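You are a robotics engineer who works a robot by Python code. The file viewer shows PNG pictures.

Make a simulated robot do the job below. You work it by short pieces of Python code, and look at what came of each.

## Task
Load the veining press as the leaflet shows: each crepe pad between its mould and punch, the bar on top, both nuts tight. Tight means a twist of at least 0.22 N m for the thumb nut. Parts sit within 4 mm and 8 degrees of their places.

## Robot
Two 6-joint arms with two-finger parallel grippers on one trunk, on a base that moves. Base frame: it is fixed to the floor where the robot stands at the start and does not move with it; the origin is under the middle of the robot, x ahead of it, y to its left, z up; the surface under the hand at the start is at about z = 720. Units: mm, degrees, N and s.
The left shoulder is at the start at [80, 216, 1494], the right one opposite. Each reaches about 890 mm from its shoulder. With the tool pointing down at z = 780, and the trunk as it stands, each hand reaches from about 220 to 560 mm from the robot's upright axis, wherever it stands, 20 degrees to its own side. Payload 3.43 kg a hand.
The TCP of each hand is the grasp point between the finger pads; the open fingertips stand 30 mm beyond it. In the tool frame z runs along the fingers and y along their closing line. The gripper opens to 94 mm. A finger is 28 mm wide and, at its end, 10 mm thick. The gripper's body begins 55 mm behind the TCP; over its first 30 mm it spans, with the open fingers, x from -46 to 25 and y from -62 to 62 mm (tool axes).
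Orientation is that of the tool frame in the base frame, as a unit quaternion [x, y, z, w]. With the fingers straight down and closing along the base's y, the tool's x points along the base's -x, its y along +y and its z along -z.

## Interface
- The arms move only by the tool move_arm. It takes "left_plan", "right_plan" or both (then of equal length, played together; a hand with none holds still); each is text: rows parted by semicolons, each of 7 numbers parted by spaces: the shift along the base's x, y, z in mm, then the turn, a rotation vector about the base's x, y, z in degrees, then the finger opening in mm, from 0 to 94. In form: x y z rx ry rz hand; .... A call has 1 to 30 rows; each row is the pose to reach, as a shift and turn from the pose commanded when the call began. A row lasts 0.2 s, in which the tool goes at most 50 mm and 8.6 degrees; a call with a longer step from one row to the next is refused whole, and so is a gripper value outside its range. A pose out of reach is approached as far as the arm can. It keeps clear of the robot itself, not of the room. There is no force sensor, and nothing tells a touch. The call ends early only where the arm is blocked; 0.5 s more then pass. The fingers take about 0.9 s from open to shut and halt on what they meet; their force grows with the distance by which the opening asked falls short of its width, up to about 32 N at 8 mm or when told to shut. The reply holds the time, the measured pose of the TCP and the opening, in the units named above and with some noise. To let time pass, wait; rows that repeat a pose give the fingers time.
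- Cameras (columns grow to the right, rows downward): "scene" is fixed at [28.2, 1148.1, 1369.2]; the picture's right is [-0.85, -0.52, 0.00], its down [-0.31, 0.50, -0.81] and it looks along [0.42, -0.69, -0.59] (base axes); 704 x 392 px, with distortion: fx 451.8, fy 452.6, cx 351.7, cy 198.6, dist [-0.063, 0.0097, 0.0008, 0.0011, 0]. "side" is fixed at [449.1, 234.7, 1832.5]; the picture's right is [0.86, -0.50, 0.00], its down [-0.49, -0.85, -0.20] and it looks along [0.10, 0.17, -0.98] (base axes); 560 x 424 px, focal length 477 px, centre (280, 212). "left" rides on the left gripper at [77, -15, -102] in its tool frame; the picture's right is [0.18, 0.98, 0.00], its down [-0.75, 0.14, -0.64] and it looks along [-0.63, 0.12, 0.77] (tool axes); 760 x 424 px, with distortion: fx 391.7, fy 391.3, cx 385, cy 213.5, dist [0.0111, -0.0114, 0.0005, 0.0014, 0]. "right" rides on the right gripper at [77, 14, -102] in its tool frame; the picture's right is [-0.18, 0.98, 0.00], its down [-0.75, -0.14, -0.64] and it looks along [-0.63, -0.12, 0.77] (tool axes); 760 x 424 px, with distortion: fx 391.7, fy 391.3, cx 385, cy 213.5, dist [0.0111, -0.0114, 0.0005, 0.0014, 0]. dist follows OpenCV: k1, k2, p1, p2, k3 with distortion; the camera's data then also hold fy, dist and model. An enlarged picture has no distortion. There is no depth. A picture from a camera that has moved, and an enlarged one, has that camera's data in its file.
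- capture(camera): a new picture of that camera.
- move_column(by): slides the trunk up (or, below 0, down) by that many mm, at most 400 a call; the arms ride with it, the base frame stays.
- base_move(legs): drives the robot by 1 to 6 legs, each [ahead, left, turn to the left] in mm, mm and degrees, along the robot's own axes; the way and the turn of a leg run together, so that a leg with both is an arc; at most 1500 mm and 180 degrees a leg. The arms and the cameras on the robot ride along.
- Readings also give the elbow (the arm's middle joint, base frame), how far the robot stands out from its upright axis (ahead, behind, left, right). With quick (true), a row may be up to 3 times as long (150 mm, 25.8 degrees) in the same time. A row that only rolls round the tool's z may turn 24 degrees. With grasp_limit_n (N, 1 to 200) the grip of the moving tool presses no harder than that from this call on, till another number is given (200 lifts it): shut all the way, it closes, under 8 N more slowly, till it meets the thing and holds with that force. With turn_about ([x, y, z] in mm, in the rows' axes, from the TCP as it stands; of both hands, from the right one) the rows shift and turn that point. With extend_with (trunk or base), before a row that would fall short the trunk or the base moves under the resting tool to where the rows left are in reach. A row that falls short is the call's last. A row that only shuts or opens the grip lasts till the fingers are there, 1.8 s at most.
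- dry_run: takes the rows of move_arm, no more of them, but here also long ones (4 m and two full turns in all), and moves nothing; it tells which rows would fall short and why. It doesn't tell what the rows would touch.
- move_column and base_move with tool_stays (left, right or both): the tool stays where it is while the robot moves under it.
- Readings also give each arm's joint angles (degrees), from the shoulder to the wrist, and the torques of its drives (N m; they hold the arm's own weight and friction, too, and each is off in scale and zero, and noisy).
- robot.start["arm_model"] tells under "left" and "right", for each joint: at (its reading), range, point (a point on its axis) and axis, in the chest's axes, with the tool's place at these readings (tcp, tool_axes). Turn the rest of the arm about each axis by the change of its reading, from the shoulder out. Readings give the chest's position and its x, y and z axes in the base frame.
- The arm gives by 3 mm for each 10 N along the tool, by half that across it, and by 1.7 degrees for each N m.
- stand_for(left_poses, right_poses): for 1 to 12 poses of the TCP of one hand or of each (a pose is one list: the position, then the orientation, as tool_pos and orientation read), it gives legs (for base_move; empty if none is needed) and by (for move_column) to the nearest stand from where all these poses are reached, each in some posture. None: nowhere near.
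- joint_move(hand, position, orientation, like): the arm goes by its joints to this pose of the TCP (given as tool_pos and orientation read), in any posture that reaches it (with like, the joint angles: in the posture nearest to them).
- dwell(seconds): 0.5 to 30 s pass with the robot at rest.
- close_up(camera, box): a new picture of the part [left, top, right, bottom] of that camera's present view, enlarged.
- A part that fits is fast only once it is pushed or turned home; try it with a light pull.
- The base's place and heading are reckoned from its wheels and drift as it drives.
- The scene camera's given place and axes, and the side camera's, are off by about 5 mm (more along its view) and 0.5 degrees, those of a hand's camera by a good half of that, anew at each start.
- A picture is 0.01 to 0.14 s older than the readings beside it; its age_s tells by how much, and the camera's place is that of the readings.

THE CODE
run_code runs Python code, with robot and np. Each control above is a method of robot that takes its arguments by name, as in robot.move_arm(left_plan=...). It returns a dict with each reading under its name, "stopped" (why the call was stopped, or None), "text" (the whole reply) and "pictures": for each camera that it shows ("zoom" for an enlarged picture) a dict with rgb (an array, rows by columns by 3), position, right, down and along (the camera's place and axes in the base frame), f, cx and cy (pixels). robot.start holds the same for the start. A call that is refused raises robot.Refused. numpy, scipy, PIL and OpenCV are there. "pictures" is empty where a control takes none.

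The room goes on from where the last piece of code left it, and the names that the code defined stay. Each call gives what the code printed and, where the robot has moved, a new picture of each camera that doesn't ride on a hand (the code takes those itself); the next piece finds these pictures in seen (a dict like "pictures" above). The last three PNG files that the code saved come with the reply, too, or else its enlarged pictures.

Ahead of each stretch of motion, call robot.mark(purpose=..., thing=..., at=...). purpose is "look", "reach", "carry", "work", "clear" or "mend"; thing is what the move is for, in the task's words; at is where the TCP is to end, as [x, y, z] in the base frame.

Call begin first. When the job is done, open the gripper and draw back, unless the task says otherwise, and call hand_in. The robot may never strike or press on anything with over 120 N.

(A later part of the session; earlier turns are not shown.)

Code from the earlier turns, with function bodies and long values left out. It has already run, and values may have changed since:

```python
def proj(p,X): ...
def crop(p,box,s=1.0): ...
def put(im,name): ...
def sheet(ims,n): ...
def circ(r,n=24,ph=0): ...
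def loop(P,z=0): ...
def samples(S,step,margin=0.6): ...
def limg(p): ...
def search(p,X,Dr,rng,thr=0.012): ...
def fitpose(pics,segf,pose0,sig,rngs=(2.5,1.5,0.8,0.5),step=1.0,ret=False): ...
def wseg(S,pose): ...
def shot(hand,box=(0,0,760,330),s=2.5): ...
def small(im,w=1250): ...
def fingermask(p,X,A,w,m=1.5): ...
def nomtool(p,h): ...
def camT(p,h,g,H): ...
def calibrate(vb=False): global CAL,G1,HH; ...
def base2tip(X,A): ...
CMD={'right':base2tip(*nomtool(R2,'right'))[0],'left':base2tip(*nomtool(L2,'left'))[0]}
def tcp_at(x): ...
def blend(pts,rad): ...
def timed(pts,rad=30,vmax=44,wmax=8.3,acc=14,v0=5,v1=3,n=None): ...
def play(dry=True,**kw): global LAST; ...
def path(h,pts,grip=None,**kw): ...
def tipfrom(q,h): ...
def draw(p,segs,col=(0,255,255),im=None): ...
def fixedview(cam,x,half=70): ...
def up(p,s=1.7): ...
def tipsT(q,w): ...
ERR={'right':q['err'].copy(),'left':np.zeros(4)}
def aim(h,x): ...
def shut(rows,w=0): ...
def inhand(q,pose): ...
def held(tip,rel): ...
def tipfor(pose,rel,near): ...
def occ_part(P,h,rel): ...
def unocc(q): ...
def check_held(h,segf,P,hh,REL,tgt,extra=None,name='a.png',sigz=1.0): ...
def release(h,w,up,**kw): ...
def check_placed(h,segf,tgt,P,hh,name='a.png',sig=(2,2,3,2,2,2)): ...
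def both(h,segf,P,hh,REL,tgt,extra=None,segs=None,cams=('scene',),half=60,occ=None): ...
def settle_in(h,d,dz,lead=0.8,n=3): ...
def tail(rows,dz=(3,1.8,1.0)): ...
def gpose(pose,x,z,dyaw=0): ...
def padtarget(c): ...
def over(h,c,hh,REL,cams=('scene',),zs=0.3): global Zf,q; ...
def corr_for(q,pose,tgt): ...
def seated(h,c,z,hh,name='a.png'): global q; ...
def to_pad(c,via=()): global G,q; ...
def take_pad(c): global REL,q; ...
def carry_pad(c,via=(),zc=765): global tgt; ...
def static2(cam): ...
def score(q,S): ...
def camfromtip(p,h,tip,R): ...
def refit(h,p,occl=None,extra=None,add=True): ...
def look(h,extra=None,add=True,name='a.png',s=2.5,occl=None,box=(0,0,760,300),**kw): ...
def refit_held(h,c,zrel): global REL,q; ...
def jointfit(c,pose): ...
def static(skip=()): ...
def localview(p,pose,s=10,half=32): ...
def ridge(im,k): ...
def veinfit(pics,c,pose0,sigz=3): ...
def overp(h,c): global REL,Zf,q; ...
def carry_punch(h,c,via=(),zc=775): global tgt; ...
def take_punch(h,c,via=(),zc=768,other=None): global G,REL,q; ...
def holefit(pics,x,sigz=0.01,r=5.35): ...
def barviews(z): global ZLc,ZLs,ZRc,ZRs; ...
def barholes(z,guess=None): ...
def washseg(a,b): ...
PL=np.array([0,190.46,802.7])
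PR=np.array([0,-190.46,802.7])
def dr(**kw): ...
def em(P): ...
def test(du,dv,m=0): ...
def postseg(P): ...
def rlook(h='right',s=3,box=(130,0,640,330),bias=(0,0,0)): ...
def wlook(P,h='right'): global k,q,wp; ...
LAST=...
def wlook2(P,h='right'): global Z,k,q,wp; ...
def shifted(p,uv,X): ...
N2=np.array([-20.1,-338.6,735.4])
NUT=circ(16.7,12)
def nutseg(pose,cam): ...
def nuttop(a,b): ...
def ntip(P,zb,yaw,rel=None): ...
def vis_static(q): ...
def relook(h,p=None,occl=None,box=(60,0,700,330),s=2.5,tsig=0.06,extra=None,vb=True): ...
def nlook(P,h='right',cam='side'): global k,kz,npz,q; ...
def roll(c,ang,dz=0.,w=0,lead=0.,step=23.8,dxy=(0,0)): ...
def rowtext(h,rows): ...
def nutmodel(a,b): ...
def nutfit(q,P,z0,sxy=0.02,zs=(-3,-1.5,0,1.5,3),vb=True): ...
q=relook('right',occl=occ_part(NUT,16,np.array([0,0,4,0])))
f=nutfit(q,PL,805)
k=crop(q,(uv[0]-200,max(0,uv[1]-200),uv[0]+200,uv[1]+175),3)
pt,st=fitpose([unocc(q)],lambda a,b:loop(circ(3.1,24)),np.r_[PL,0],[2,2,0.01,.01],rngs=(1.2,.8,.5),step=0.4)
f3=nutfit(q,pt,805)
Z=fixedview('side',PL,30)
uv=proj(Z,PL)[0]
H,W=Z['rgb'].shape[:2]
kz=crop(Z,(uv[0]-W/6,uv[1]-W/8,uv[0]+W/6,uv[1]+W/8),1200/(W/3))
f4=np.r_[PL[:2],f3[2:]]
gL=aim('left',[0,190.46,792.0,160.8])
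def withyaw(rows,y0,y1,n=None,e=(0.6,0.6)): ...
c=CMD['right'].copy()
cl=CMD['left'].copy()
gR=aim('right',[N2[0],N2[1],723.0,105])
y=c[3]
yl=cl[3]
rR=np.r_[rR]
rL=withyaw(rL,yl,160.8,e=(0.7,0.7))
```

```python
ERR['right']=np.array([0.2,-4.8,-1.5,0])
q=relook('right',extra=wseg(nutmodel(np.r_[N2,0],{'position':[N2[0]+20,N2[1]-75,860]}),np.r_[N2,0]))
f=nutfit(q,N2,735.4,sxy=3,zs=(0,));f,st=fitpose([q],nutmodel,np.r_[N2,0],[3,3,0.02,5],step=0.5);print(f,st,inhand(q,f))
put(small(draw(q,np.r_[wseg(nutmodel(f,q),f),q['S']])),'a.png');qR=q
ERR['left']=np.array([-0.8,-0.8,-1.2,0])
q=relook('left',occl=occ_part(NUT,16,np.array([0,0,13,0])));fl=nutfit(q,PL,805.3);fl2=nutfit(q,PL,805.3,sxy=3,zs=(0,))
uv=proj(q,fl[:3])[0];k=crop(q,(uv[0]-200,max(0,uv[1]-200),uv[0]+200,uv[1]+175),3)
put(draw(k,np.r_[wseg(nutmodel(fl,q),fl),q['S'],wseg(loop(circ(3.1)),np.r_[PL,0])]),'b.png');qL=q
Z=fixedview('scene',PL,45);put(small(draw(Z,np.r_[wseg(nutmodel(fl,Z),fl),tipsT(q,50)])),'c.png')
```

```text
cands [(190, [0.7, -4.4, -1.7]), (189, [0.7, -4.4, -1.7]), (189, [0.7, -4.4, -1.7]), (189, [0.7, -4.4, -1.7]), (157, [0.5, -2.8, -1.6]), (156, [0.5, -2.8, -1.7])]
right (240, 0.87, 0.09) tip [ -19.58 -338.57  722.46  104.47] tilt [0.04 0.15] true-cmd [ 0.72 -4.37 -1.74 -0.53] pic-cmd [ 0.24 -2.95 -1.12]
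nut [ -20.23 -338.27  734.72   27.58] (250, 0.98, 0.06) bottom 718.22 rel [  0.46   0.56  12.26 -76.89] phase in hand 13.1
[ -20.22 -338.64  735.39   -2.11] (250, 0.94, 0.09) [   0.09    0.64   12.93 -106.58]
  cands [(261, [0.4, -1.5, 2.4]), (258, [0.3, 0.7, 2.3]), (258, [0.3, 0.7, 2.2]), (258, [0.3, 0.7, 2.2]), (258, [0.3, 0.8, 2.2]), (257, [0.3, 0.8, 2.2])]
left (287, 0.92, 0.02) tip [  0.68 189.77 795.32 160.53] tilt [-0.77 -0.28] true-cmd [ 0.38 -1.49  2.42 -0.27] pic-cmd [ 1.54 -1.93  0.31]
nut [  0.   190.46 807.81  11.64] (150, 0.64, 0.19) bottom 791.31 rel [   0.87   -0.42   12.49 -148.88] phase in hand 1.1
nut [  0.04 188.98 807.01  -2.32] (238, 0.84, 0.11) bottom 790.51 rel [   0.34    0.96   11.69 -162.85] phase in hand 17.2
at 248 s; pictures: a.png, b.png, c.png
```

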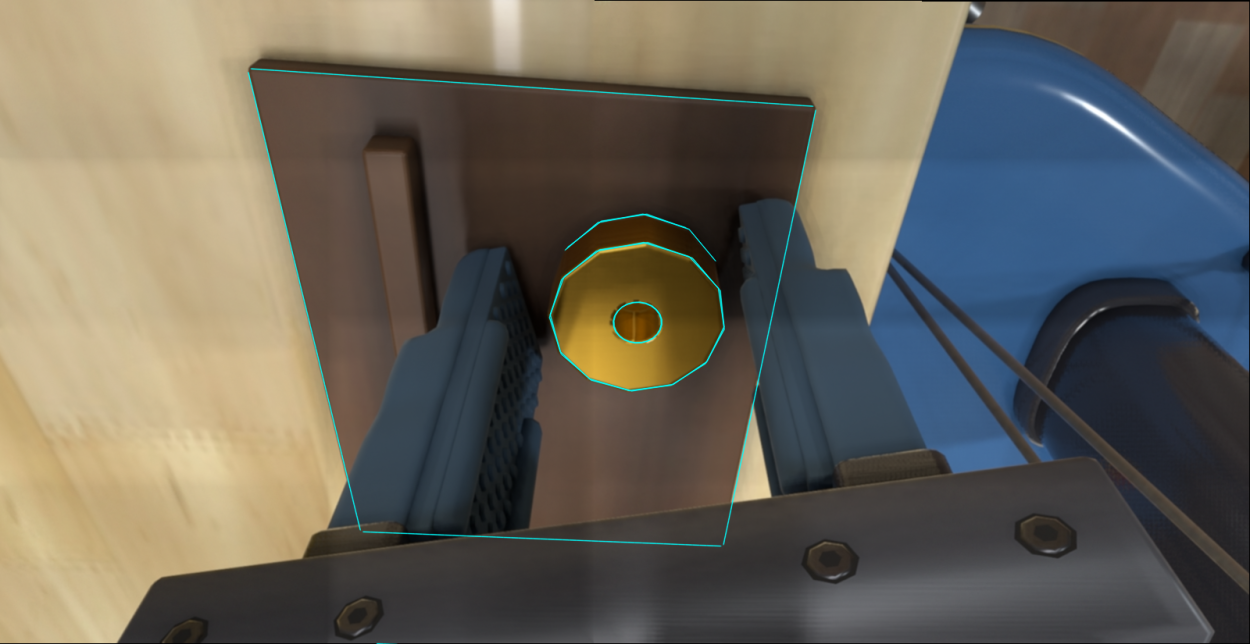

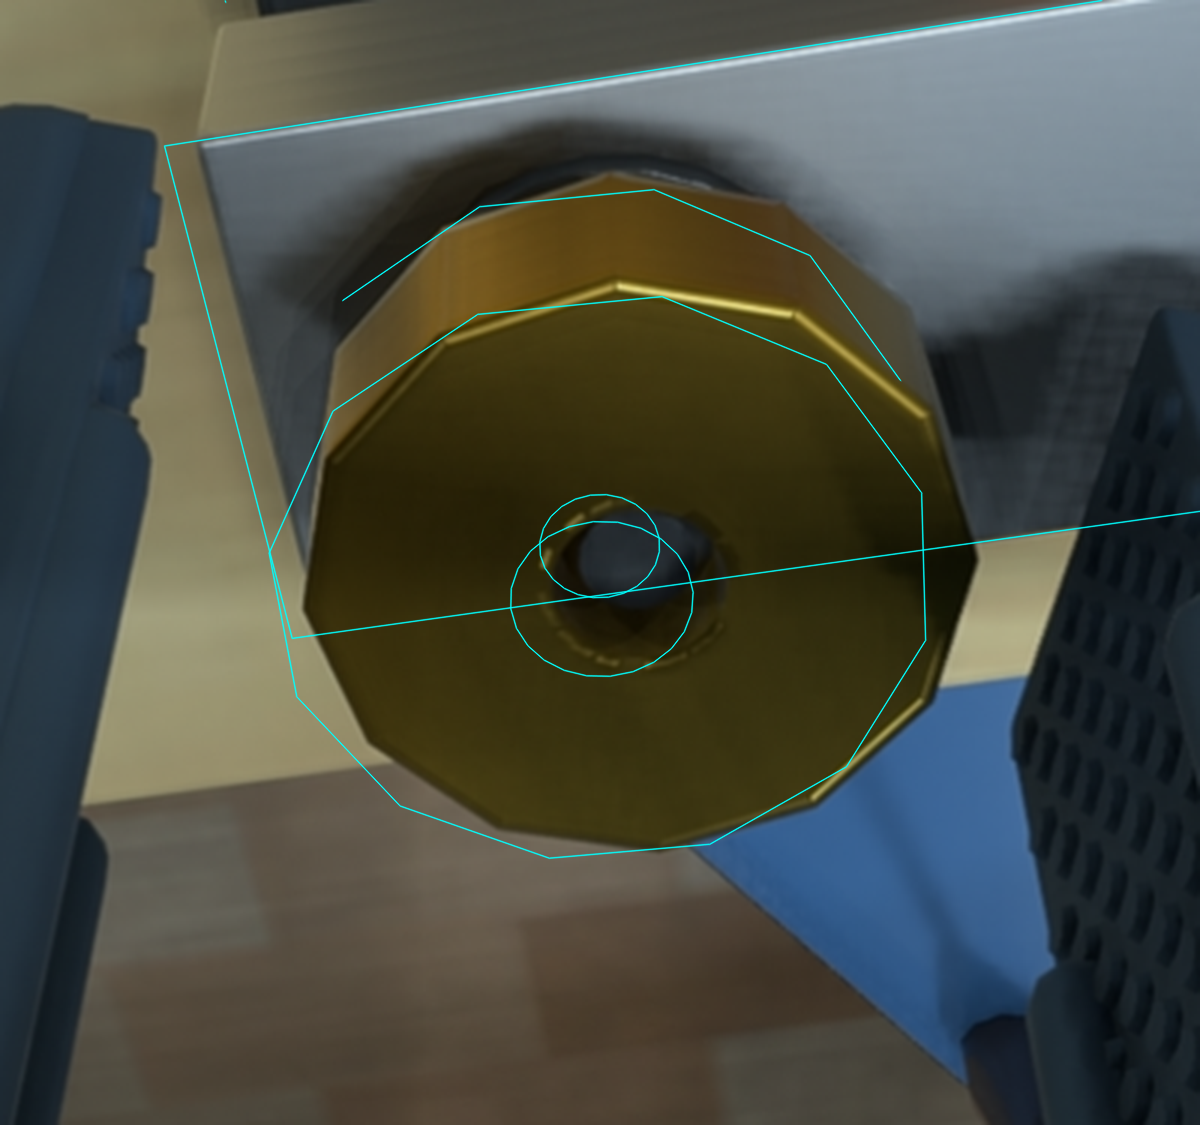

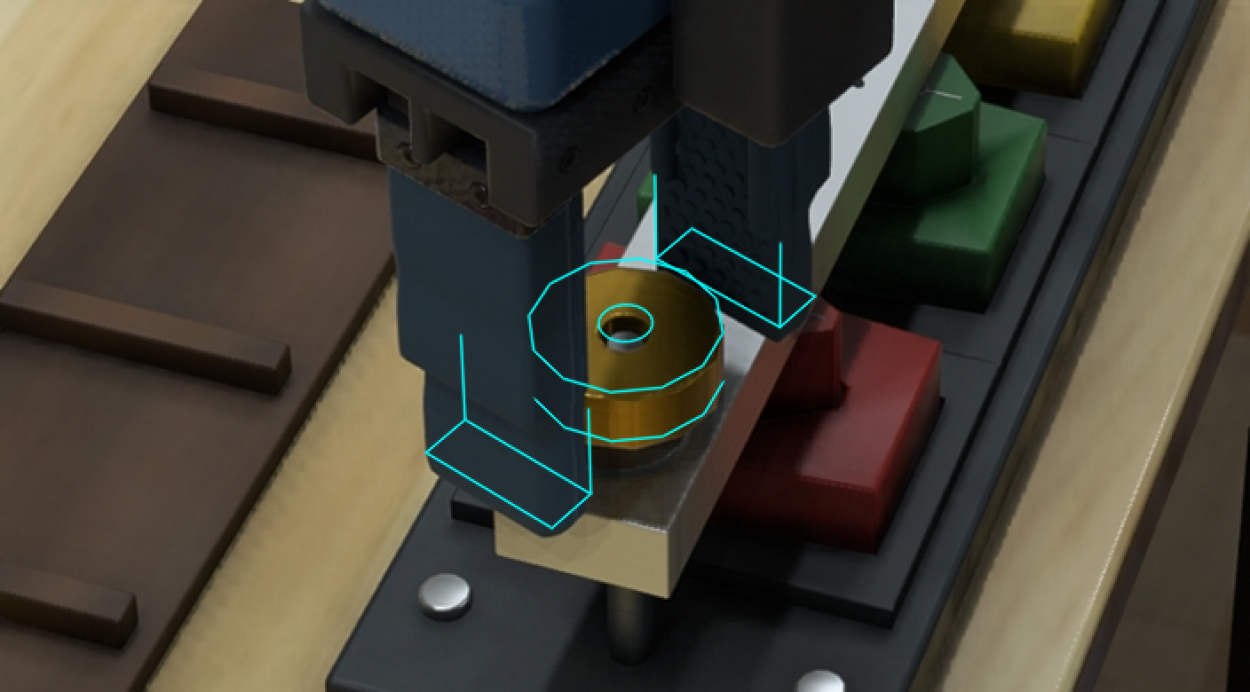

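```python
c=CMD['right'].copy();d=np.array([-0.6,-0.3,0.2,-1.2])
play(right=[np.r_[c+d,40],np.r_[c+d,0]],grasp_limit_n=20)
ERR['right']=np.array([0.6,-4.0,-1.7,0])
q=relook('right',occl=occ_part(NUT,16,np.array([0.3,0,12.5,0])))
f,st=fitpose([unocc(q)],nutmodel,np.r_[N2,-2],[3,3,0.02,5],step=0.5);print(f,st,inhand(q,f))
f2,st=fitpose([unocc(q)],nutmodel,np.r_[N2,-2],[3,3,3,5],step=0.5);print(f2,st,inhand(q,f2))
put(small(draw(q,np.r_[wseg(nutmodel(f,q),f),q['S']])),'a.png')
```

```text
t 249.0 2 rows right cmd [ -20.9 -334.5  724.4  103.8] read-cmd [ 0.93 -2.83 -0.43 -0.25] w 32.1 chest 1348.2
  cands [(111, [0.2, -3.0, -1.7]), (110, [-0.4, -3.5, -0.3]), (110, [1.4, -2.3, -4.1]), (108, [0.3, -4.6, -1.8]), (107, [1.4, -3.9, -4.1]), (93, [1.4, -4.8, -4.1])]
right (112, 0.99, 0.01) tip [ -20.65 -337.53  722.67  103.7 ] tilt [0.05 0.03] true-cmd [ 0.25 -3.03 -1.73 -0.1 ] pic-cmd [-1.27 -4.01 -0.53]
[ -21.04 -337.19  735.4    -2.78] (174, 0.89, 0.1) [   0.42    0.29   12.73 -106.48]
[ -21.08 -336.74  734.6    -2.82] (176, 0.94, 0.07) [   0.87    0.23   11.94 -106.52]
at 249 s; pictures: scene, side, a.png
```

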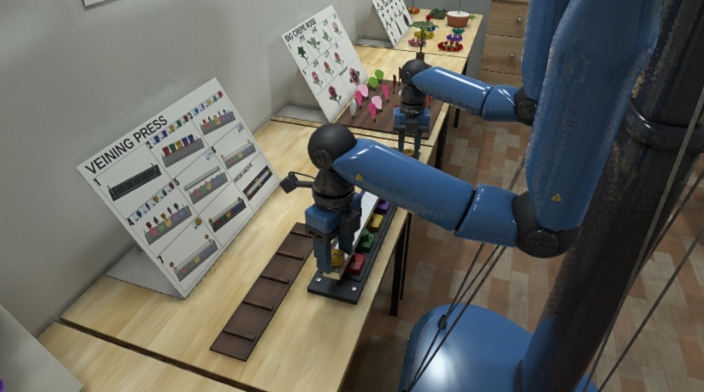

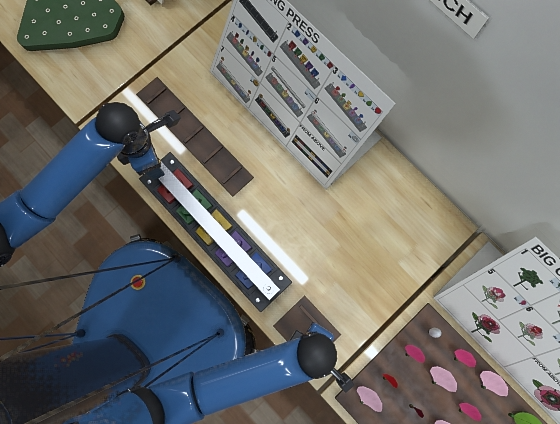

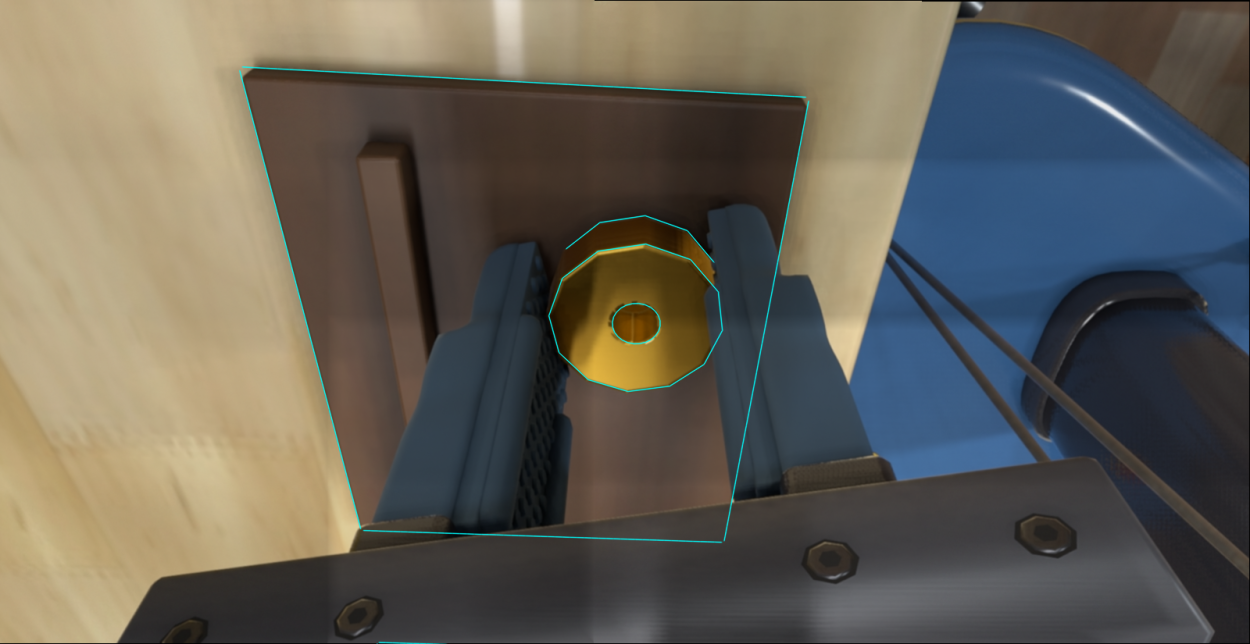

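```python
RELN=np.array([0.5,0.15,12.5,-106.5]);ERR['right']=np.array([0.2,-4.5,-0.7,0])
g=aim('right',ntip(PR,802.7+7,170));c=CMD['right'].copy();y=c[3]
rows=tail(path('right',[c+[0,0,60,0],[g[0]-10,g[1]-70,828,y],np.r_[g[0],g[1]-8,828,y],np.r_[g[:2],g[2]+3,y]],rad=35),(2,1))
rows=withyaw(rows,y,170,len(rows)-2,e=(0.4,0.6));print(np.round(rows,0)[:,:4].tolist(),np.abs(np.diff(rows[:,3])).max())
if np.abs(np.diff(rows[:,3])).max()>8.55:
    rows=tail(path('right',[c+[0,0,60,0],[g[0]-10,g[1]-70,828,y],np.r_[g[0],g[1]-8,828,y],np.r_[g[:2],g[2]+3,y]],rad=35,n=9),(2,1));rows=withyaw(rows,y,170,9,e=(0.4,0.6))
robot.mark(purpose='carry',thing='second thumb nut to the right post',at=tcp_at(g-[0,0,20,0]))
play(right=rows);print(LAST['right_joint angles'])
nlook(PR);put(small(draw(q,q['S'])),'a.png')
```

```text
[[-21.0, -335.0, 736.0, 107.0], [-21.0, -334.0, 761.0, 115.0], [-19.0, -321.0, 788.0, 124.0], [-15.0, -292.0, 808.0, 132.0], [-10.0, -257.0, 824.0, 140.0], [-5.0, -227.0, 828.0, 148.0], [-2.0, -205.0, 827.0, 157.0], [0.0, -191.0, 822.0, 165.0], [0.0, -186.0, 817.0, 170.0], [0.0, -186.0, 815.0, 170.0], [0.0, -186.0, 814.0, 170.0]] 8.275000000000006
t 251.7 11 rows right cmd [   0.32 -185.9   814.4   170.  ] read-cmd [-0.31 -1.69 -1.09  0.1 ] w 32.1 chest 1348.2
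[-3.1, -11.8, 0.0, 120.6, -0.2, -109.0, -163.1]
  cands [(636, [1.3, -4.4, -1.0]), (636, [1.3, -4.4, -1.0]), (636, [1.3, -4.4, -1.0]), (635, [1.3, -4.3, -1.0]), (635, [1.3, -4.3, -1.0]), (635, [1.3, -4.3, -1.0])]
right (740, 0.94, 0.06) tip [   1.59 -190.25  813.43  170.1 ] tilt [0.01 0.09] true-cmd [ 1.27 -4.35 -0.97  0.1 ] pic-cmd [ 0.89 -2.41 -0.39]
nut [   1.24 -190.13  825.93   63.95] (78, 0.95, 0.05) rel [   0.37   -0.06   12.5  -106.15]
off [1.07 0.15 6.73] torq [-0.41, 5.19, -0.02, 7.07, 0.16, 0.11, -0.08]
at 252 s; pictures: scene, side, b.png, c.png, a.png
```

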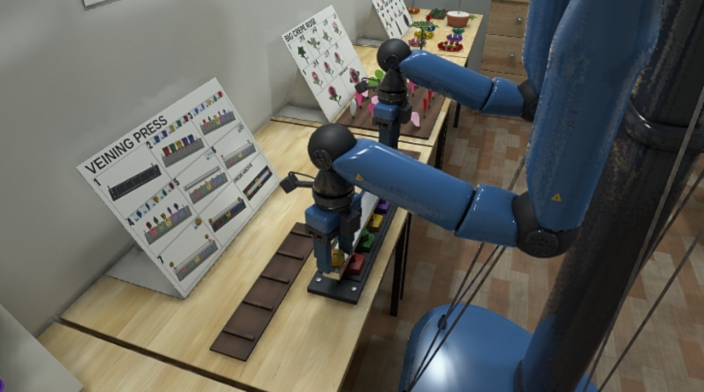

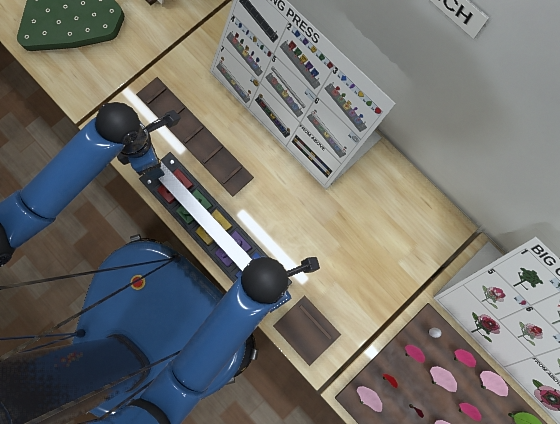

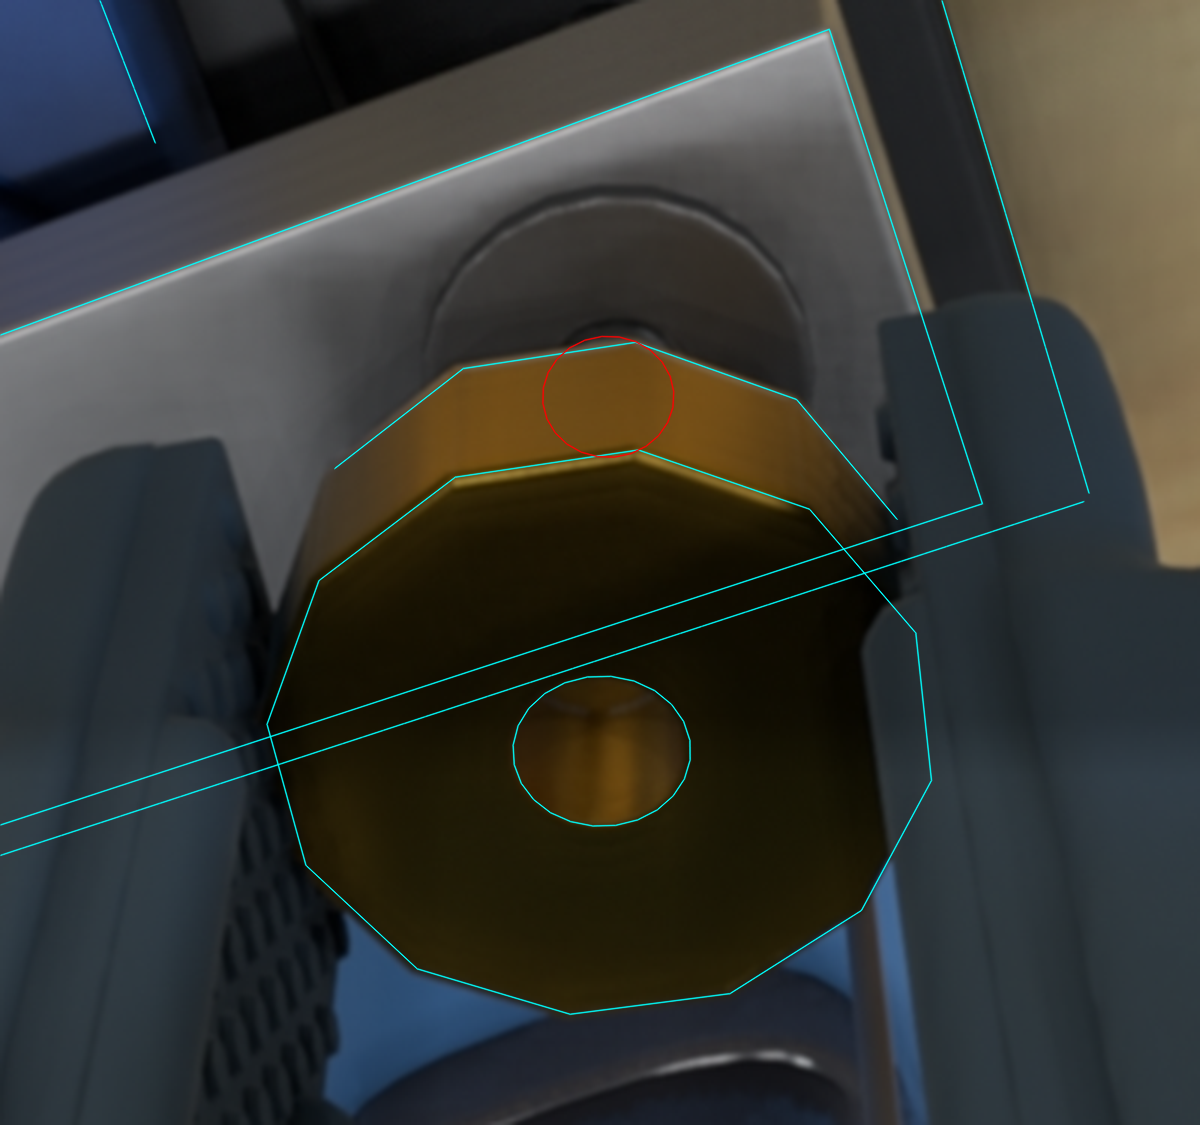

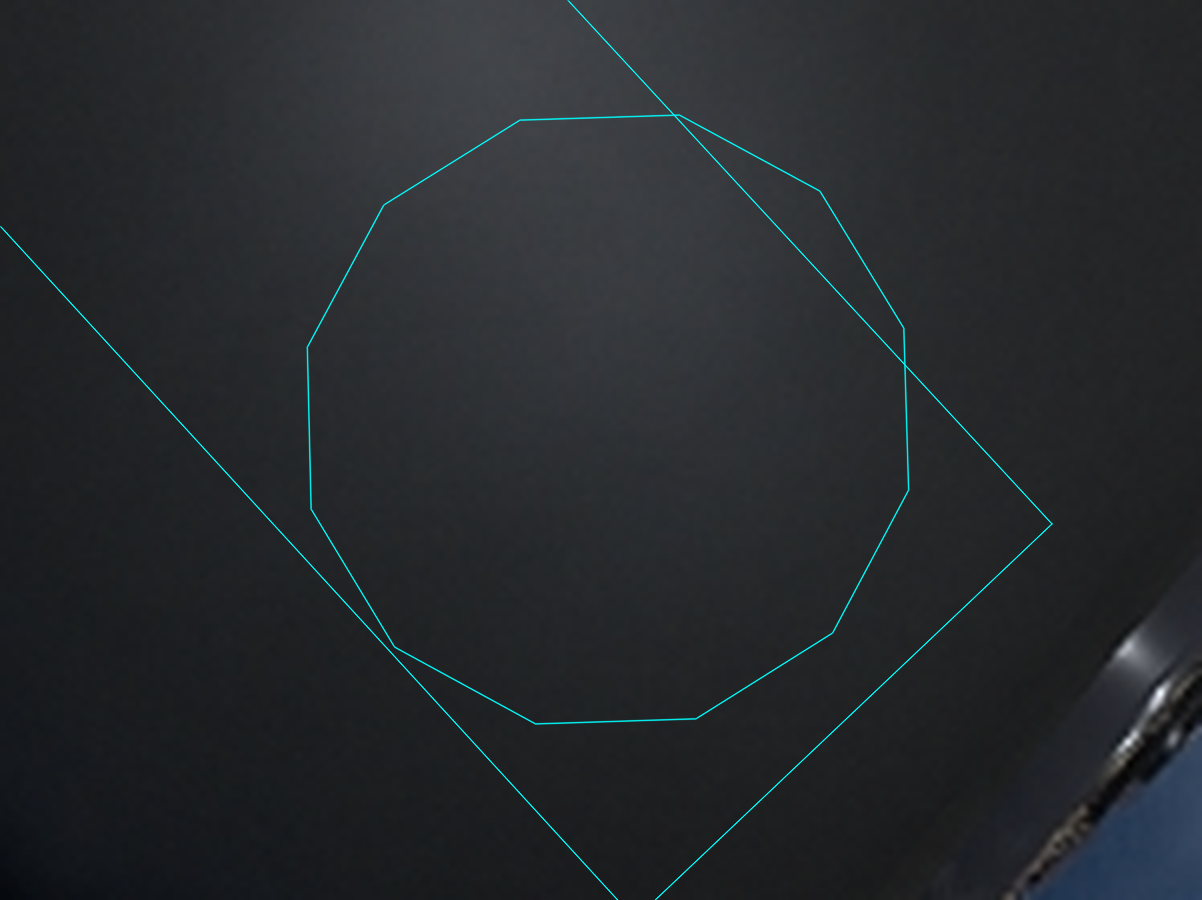

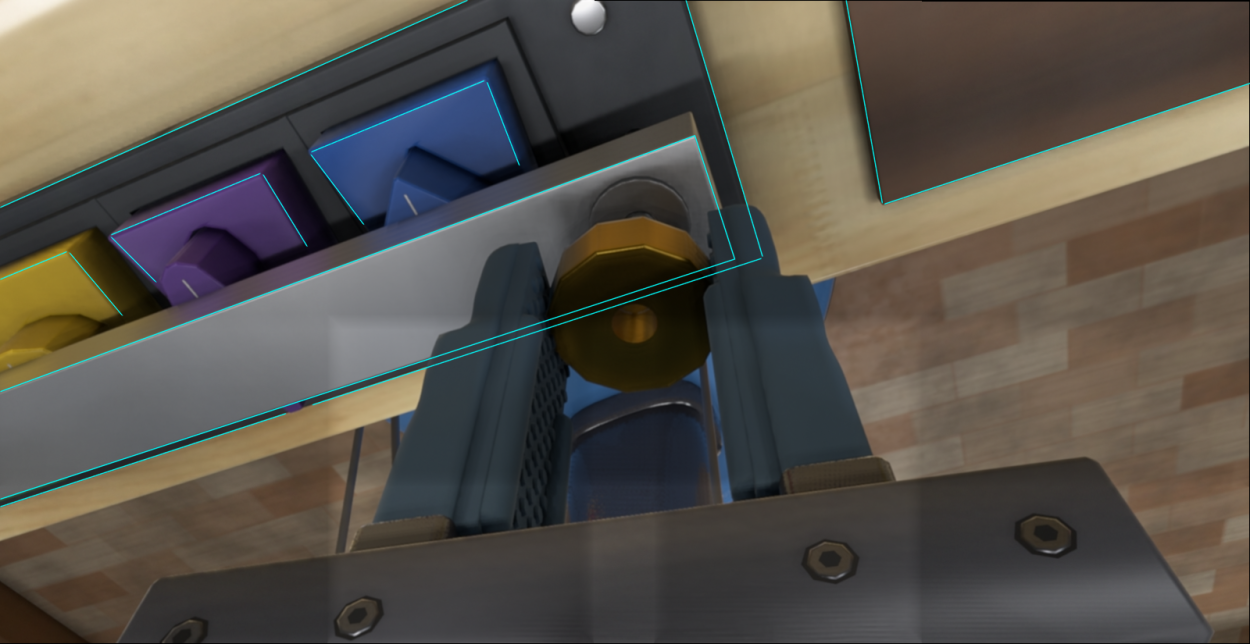

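```python
RELN=np.array([0.4,-0.05,12.5,-106.2])
c=CMD['right'].copy();d=np.array([-1.1,-0.4,0,0])
play(right=[np.r_[c+d*a-[0,0,z,0],0] for a,z in ((.6,1.5),(1,3.4),(1,5),(1,5.8))])
ERR['right']=np.array([1.1,-4.2,-0.9,0])
nlook(PR)
```

```text
t 252.6 4 rows right cmd [  -0.78 -186.3   808.6   170.  ] read-cmd [ 0.26 -4.05  0.02  0.1 ] w 32.1 chest 1348.2
  cands [(548, [1.1, -5.3, -0.4]), (548, [1.1, -5.3, -0.4]), (548, [1.1, -5.3, -0.4]), (548, [1.1, -5.3, -0.4]), (548, [1.1, -5.3, -0.4]), (483, [0.3, -3.3, -4.2])]
right (629, 0.95, 0.05) tip [   0.28 -191.58  808.23  170.15] tilt [-0.03  0.01] true-cmd [ 1.06 -5.28 -0.37  0.15] pic-cmd [ 0.48 -3.54  0.17]
nut [  -0.08 -191.46  820.73   63.98] (78, 1.0, 0.03) rel [   0.37   -0.06   12.5  -106.17]
off [-0.11 -1.    1.53] torq [-0.3, 4.94, -0.09, 7.22, 0.1, 0.11, -0.1]
at 253 s; pictures: scene, side, b.png, c.png
```

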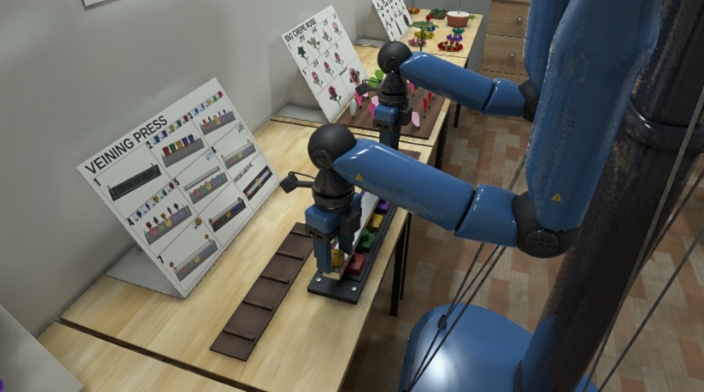

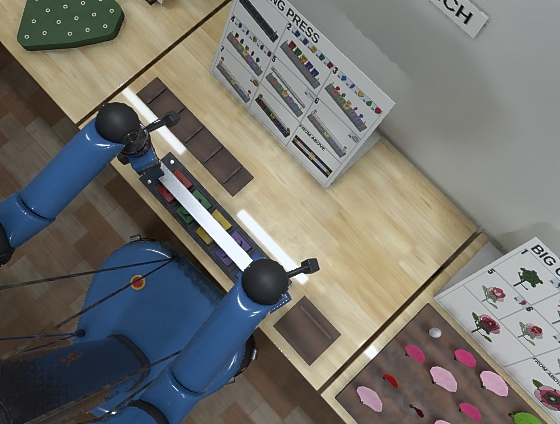

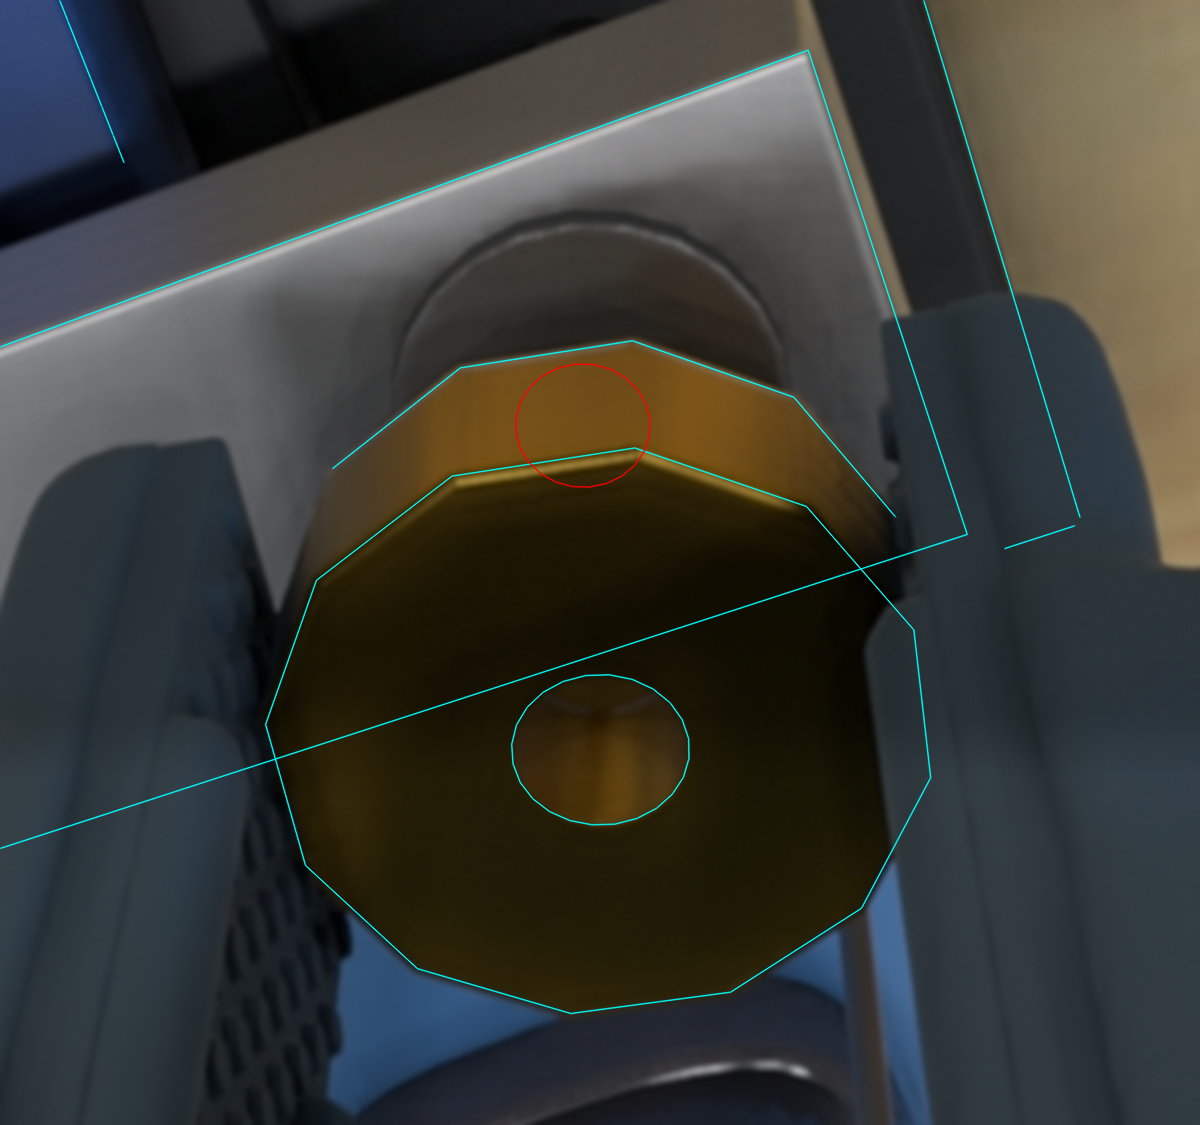

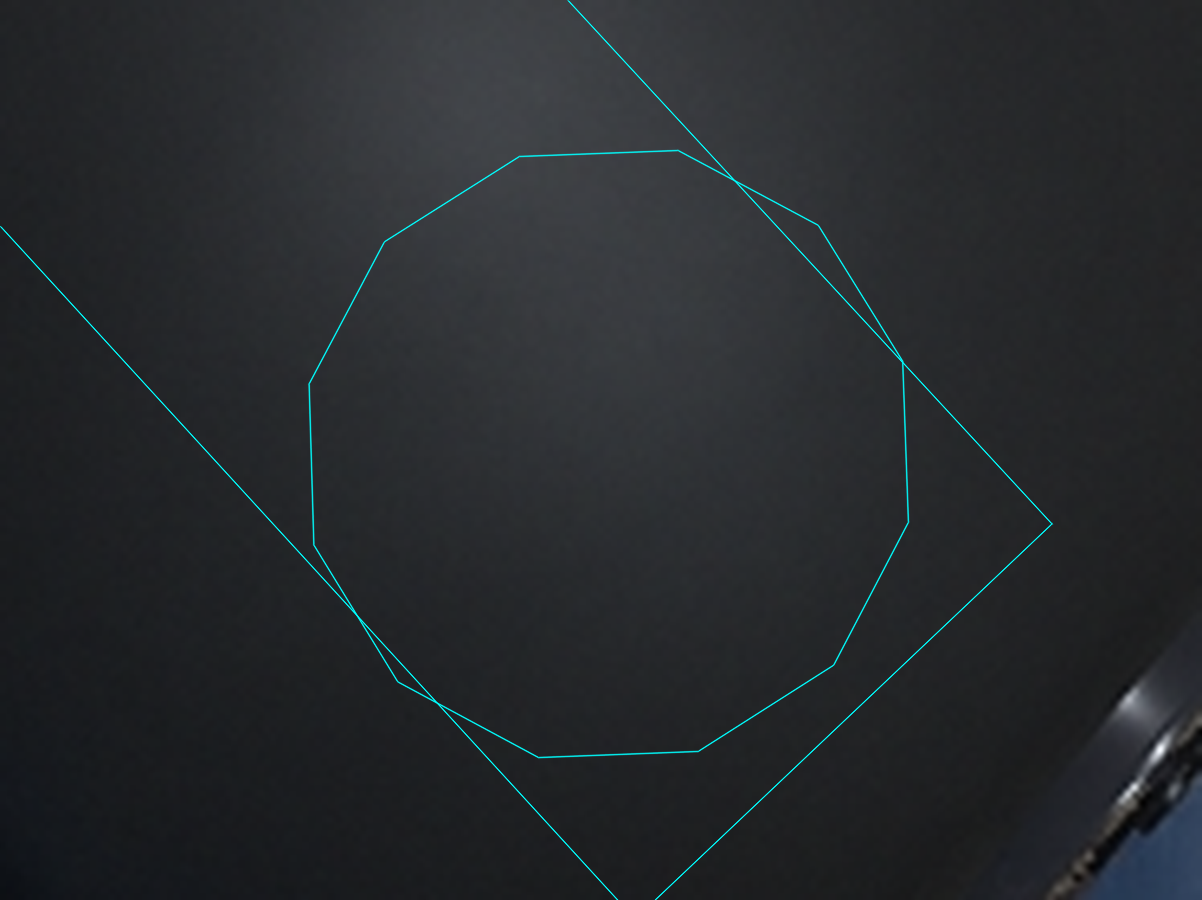

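```python
c=CMD['right'].copy();d=np.array([0.0,0.6,0,0])
rR=[np.r_[c+d*a-[0,0,z,0],0] for a,z in ((1,0.4),(1,1.4),(1,2.6),(1,4.4),(1,7),(1,10),(1,12.6),(1,14.2),(1,15.0))]
cl=CMD['left'].copy();dl=np.array([0.0,-0.7,0.2,0])
rL=[np.r_[cl+dl*a,w] for a,w in ((.5,47),(1,44),(1,41),(1,38),(1,0),(1,0),(1,0),(1,0),(1,0))]
play(right=rR,left=rL,grasp_limit_n=12)
print(LAST['left_joint torques'],LAST['right_joint torques'])
def postnut(h,P,z0,name,relz=12.5):
    """nut height against the post tip, seen in the nut's hole"""
    q=relook(h,occl=occ_part(NUT,16,np.array([0,0,relz,0])),vb=False);qq=unocc(q)
    f=nutfit(q,P,z0,sxy=3,zs=(0,));fp,st=fitpose([qq],nutmodel,np.r_[f[:2],z0,f[3]],[3,3,0.01,3],rngs=(1.5,1,.8,.5),step=0.5)
    uv=proj(q,fp[:3])[0];k=crop(q,(uv[0]-190,max(0,uv[1]-200),uv[0]+190,uv[1]+140),3)
    put(draw(k,np.r_[wseg(nutmodel(fp,q),fp),q['S']]),name);return q,fp,k
ERR['right']=np.array([1.0,-4.6,-0.6,0]);ERR['left']=np.array([0.2,0.5,0.3,0])
qR,fR,kR=postnut('right',PR,805.8,'a.png');qL,fL,kL=postnut('left',PL,805.8,'b.png')
Z=fixedview('scene',PL,45);put(small(Z['rgb']),'c.png')
```

```text
t 254.9 9 rows left cmd [  0.3  190.56 793.1  160.8 ] read-cmd [ 0.34  0.08 -0.81 -0.45] w 32.3 chest 1348.2
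t 254.9 9 rows right cmd [  -0.78 -185.7   793.6   170.  ] read-cmd [ 0.27 -3.77 -1.09  0.1 ] w 31.3 chest 1348.2
[1.42, 4.62, 0.09, 11.91, -0.74, 0.13, -0.05] [-1.08, 3.47, -0.46, 6.38, 0.23, -0.52, -0.09]
right (569, 0.95, 0.06) tip [  -0.34 -190.82  793.03  170.15] tilt [ 0.01 -0.13] true-cmd [ 0.44 -5.12 -0.57  0.15] pic-cmd [ 0.09 -2.47 -0.54]
nut [   0.16 -190.94  805.86   27.77] (166, 0.99, 0.05) bottom 789.36 rel [  -0.51    0.04   12.83 -142.38] phase in hand 7.6
left (267, 0.93, 0.02) tip [  1.27 190.68 795.28 160.52] tilt [-0.77 -0.31] true-cmd [ 0.97  0.12  2.18 -0.28] pic-cmd [ 1.04 -2.36  0.16]
nut [  0.82 190.59 808.6   25.7 ] (178, 0.93, 0.07) bottom 792.1 rel [   0.4     0.23   13.31 -134.82] phase in hand 15.2
at 255 s; pictures: scene, side, a.png, b.png, c.png
```

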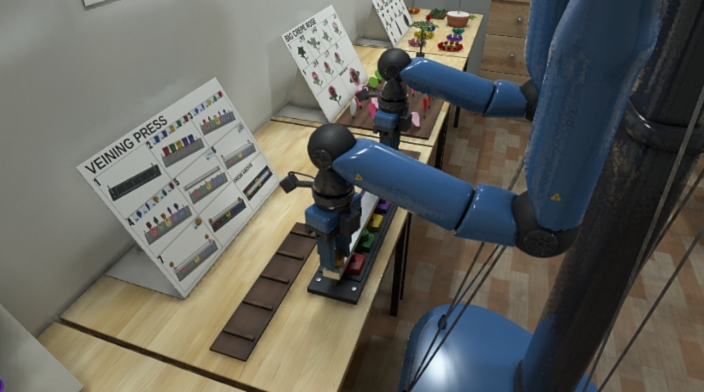

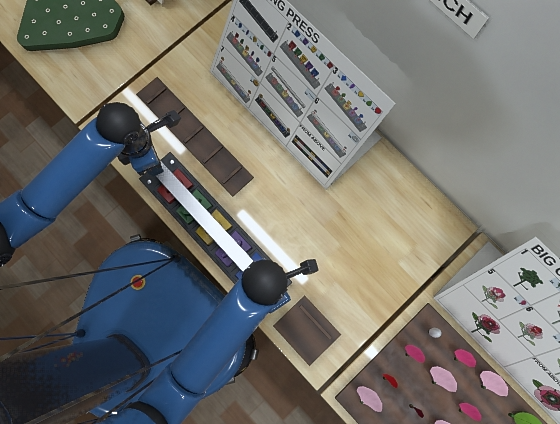

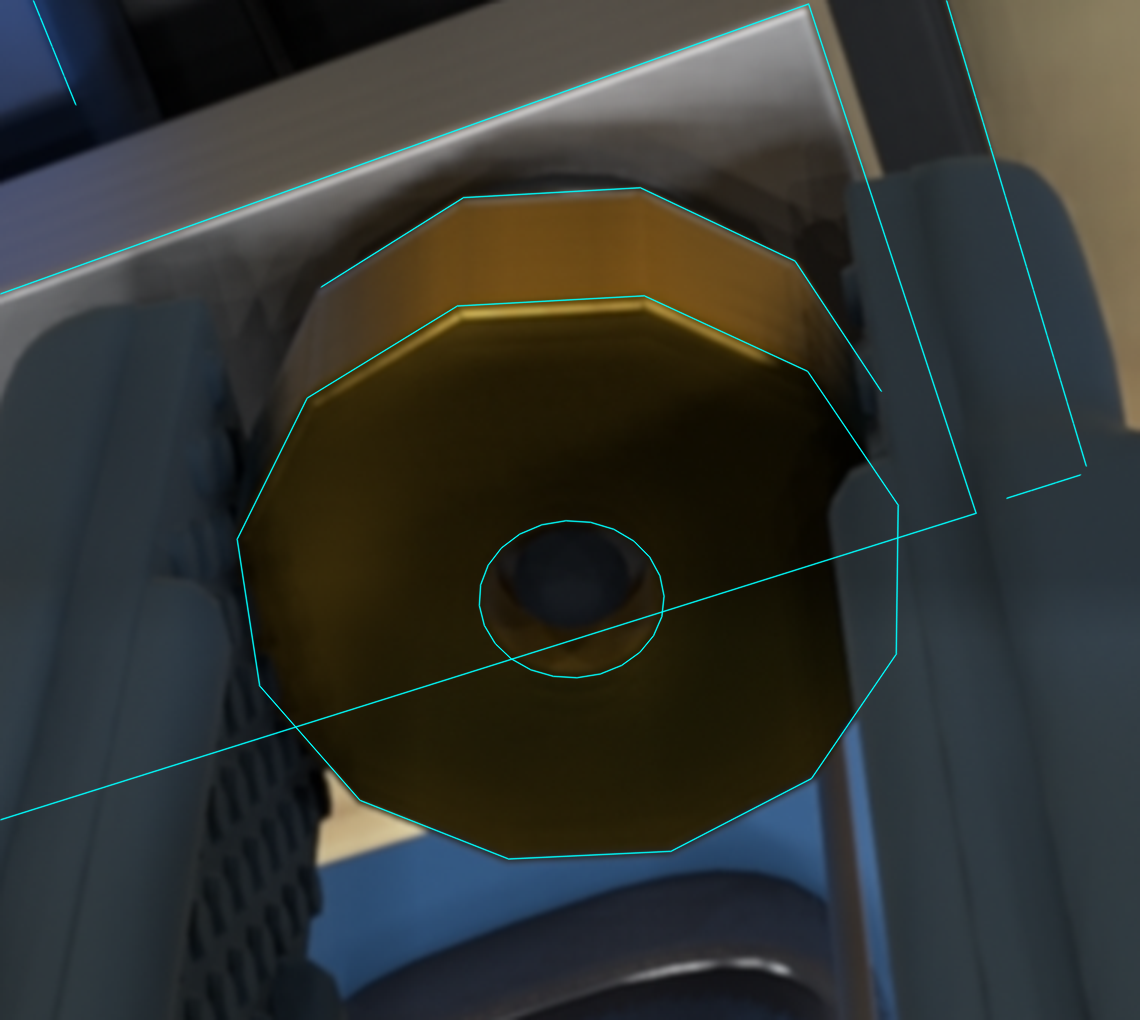

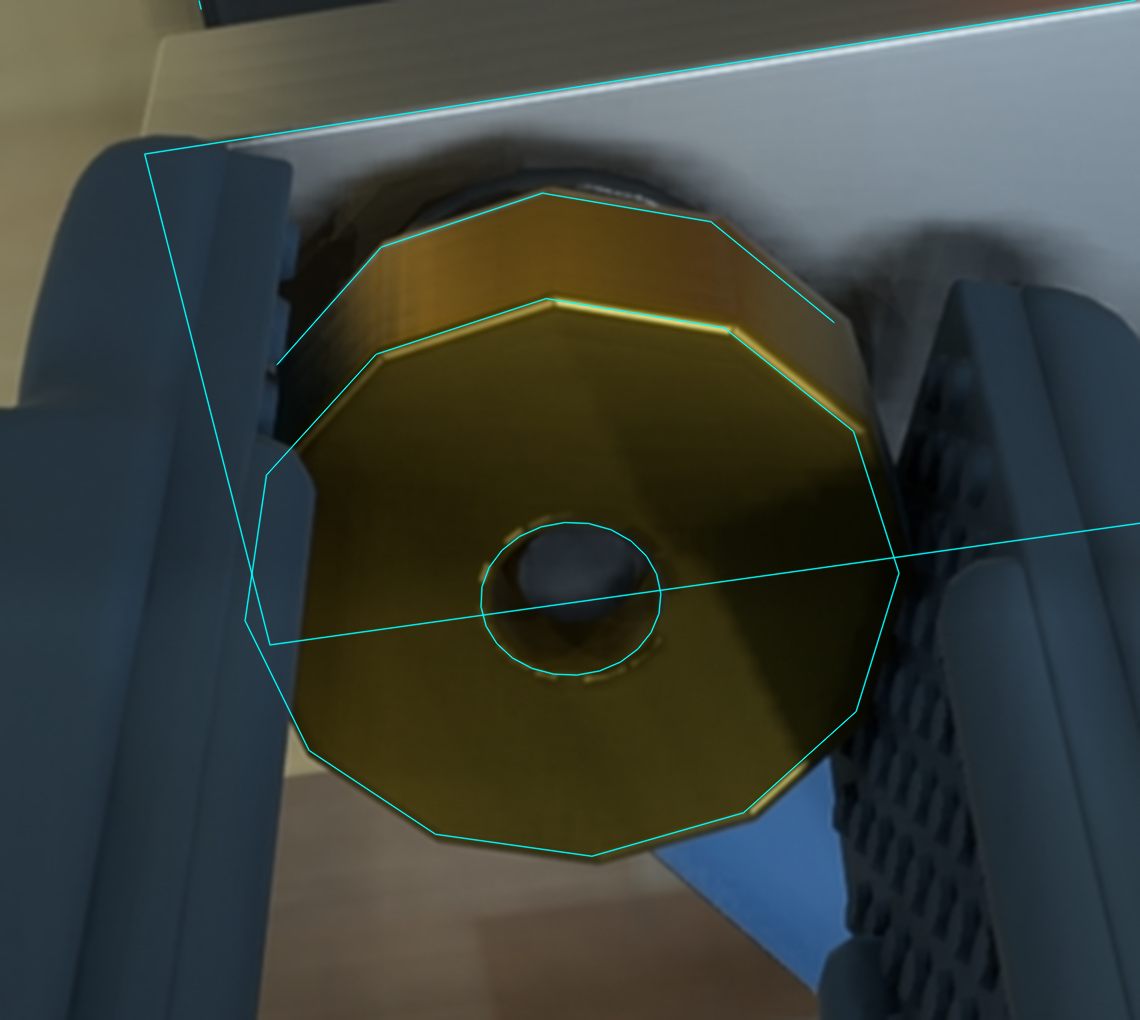

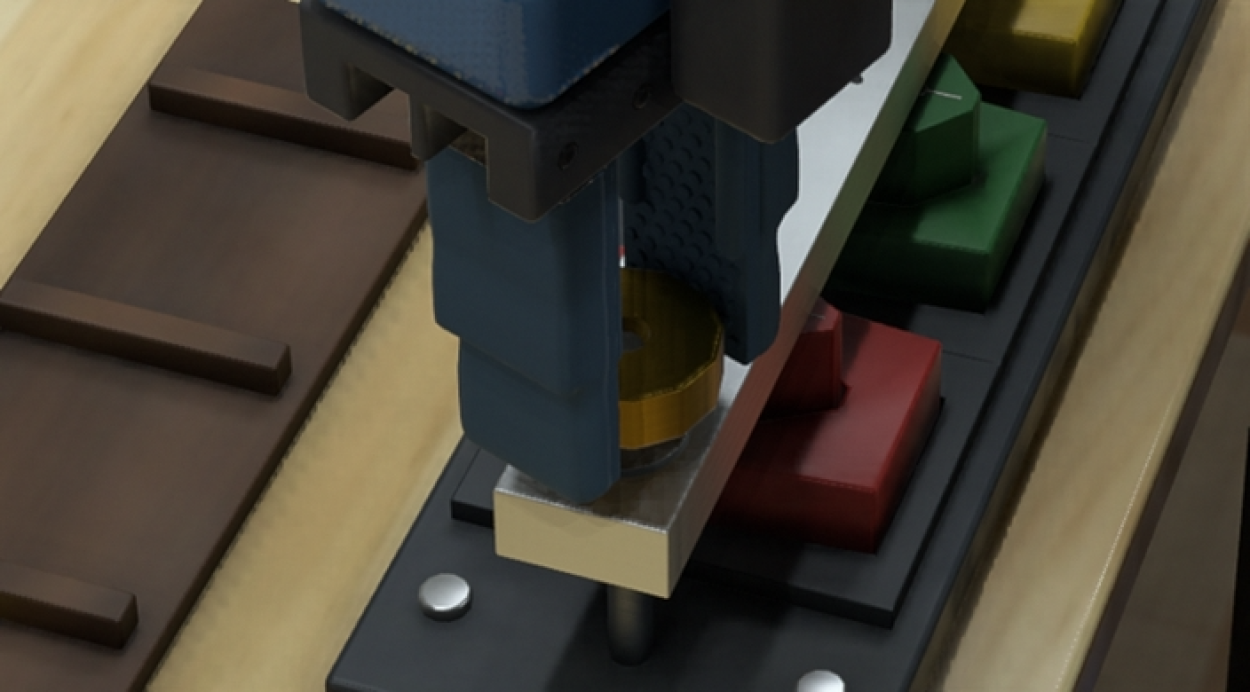

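```python
rR=roll(CMD['right'],-330,-1.1,0,lead=0.3,dxy=(0.2,0.1));rL=roll(CMD['left'],-330,-1.1,0,lead=0.8,dxy=(0,0.0))
robot.mark(purpose='work',thing='both thumb nuts: run them down',at=tcp_at(rR[-1]))
play(right=rR,left=rL)
print(LAST['left_joint torques'],LAST['right_joint torques'],LAST['left_joint angles'],LAST['right_joint angles'])
def holeview(h,P,z0,relz=12.5):
    """crop around the nut in the hand camera (pose from the picture's data), with the post tip's place in the hole"""
    p=shot(h,(250,110,520,290),5);X,A=nomtool(p,h);tp,R=base2tip(X,A);q=camT(p,h,G1,HH[h]);q['tip'],q['R'],q['raw']=tp,R,p
    q['mask']=fingermask(q,tp[:3]-R[:,2]*30,R,p['w']);limg(q)
    c=held(tp,np.array([0,0,relz,0]));best=[]
    for dx in(-3,-1.5,0,1.5,3):
      for dy in (-1,0,1):
        for ph in range(0,30,5):
            x=held(tp,np.array([dx,dy,relz,ph]));Pp,D=samples(wseg(nutmodel(x,q),x),1.0)
            ok,uv,n,kk=search(q,Pp,D,1.0);e=((proj(q,Pp)-uv)*n).sum(1)/kk;best.append((np.exp(-0.5*(e[ok]/0.4)**2).sum(),x))
    best.sort(key=lambda a:-a[0]);out=[]
    for s,x in best[:4]:
        f,st=fitpose([q],nutmodel,x,[2,2,2,5],rngs=(1.2,.8,.5),step=0.5);out.append((st[0]*st[1],f,st))
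    out.sort(key=lambda a:-a[0]);f,st=out[0][1:];res=[]
    for dz in np.arange(-4,3.1,0.5):
        x=np.r_[f[:2],f[2]+dz,0];Pp,D=samples(wseg(loop(circ(3.1,24)),x),0.4)
        ok,uv,n,kk=search(q,Pp,D,0.5,thr=0.006);e=((proj(q,Pp)-uv)*n).sum(1)/kk;res.append((np.exp(-0.5*(e[ok]/0.2)**2).sum(),dz))
    dz=max(res)[1];pt,s2=fitpose([q],lambda a,b:loop(circ(3.1,24)),np.r_[f[:2],f[2]+dz,0],[.15,.15,1,.01],rngs=(.6,.4),step=0.4)
    print(h,'nut in hand',inhand(q,f)[:3],'phase in hand %.1f'%((f[3]-tp[3])%30),'nut phase %.1f'%(f[3]%30),st,'| nut top above post tip %.2f'%(f[2]-pt[2]),s2,'side',(pt-f)[:2])
    uv=proj(q,f[:3])[0];k=crop(q,(uv[0]-330,uv[1]-400,uv[0]+330,uv[1]+260),1.0)
    return draw(k,np.r_[wseg(nutmodel(f,q),f),wseg(loop(circ(3.1,24)),pt)]),f,pt
imL,fL,pL=holeview('left',PL,805);imR,fR,pR=holeview('right',PR,805);put(sheet([imL,imR],2),'a.png')
Z=fixedview('scene',PL,45);put(small(Z['rgb']),'c.png')
```

```text
t 258.4 15 rows left cmd [   0.3   190.56  791.2  -169.2 ] read-cmd [-1.6   0.25  0.38 -0.48] w 32.3 chest 1348.2
t 258.4 15 rows right cmd [  -0.58 -185.6   792.2  -160.  ] read-cmd [-0.43 -3.66  0.01 -0.34] w 31.3 chest 1348.2
[-0.11, 2.78, 0.21, 10.04, 0.28, -0.48, 0.0] [-1.84, 4.38, -0.19, 7.01, 0.74, 0.17, -0.05] [-7.1, -8.6, 0.0, 113.7, 0.3, -104.7, -166.3] [-2.9, -12.8, 0.0, 117.6, 0.0, -104.9, 167.1]
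left nut in hand [ 0.19  0.21 13.46] phase in hand 14.4 nut phase 24.8 (179, 0.84, 0.06) | nut top above post tip 1.74 (24, 1.0, 0.07) side [-0.02  0.01]
right nut in hand [-0.39  0.   12.89] phase in hand 7.9 nut phase 27.6 (150, 0.93, 0.05) | nut top above post tip 1.21 (24, 1.0, 0.06) side [-0.01  0.03]
at 258 s; pictures: scene, side, a.png, c.png
```

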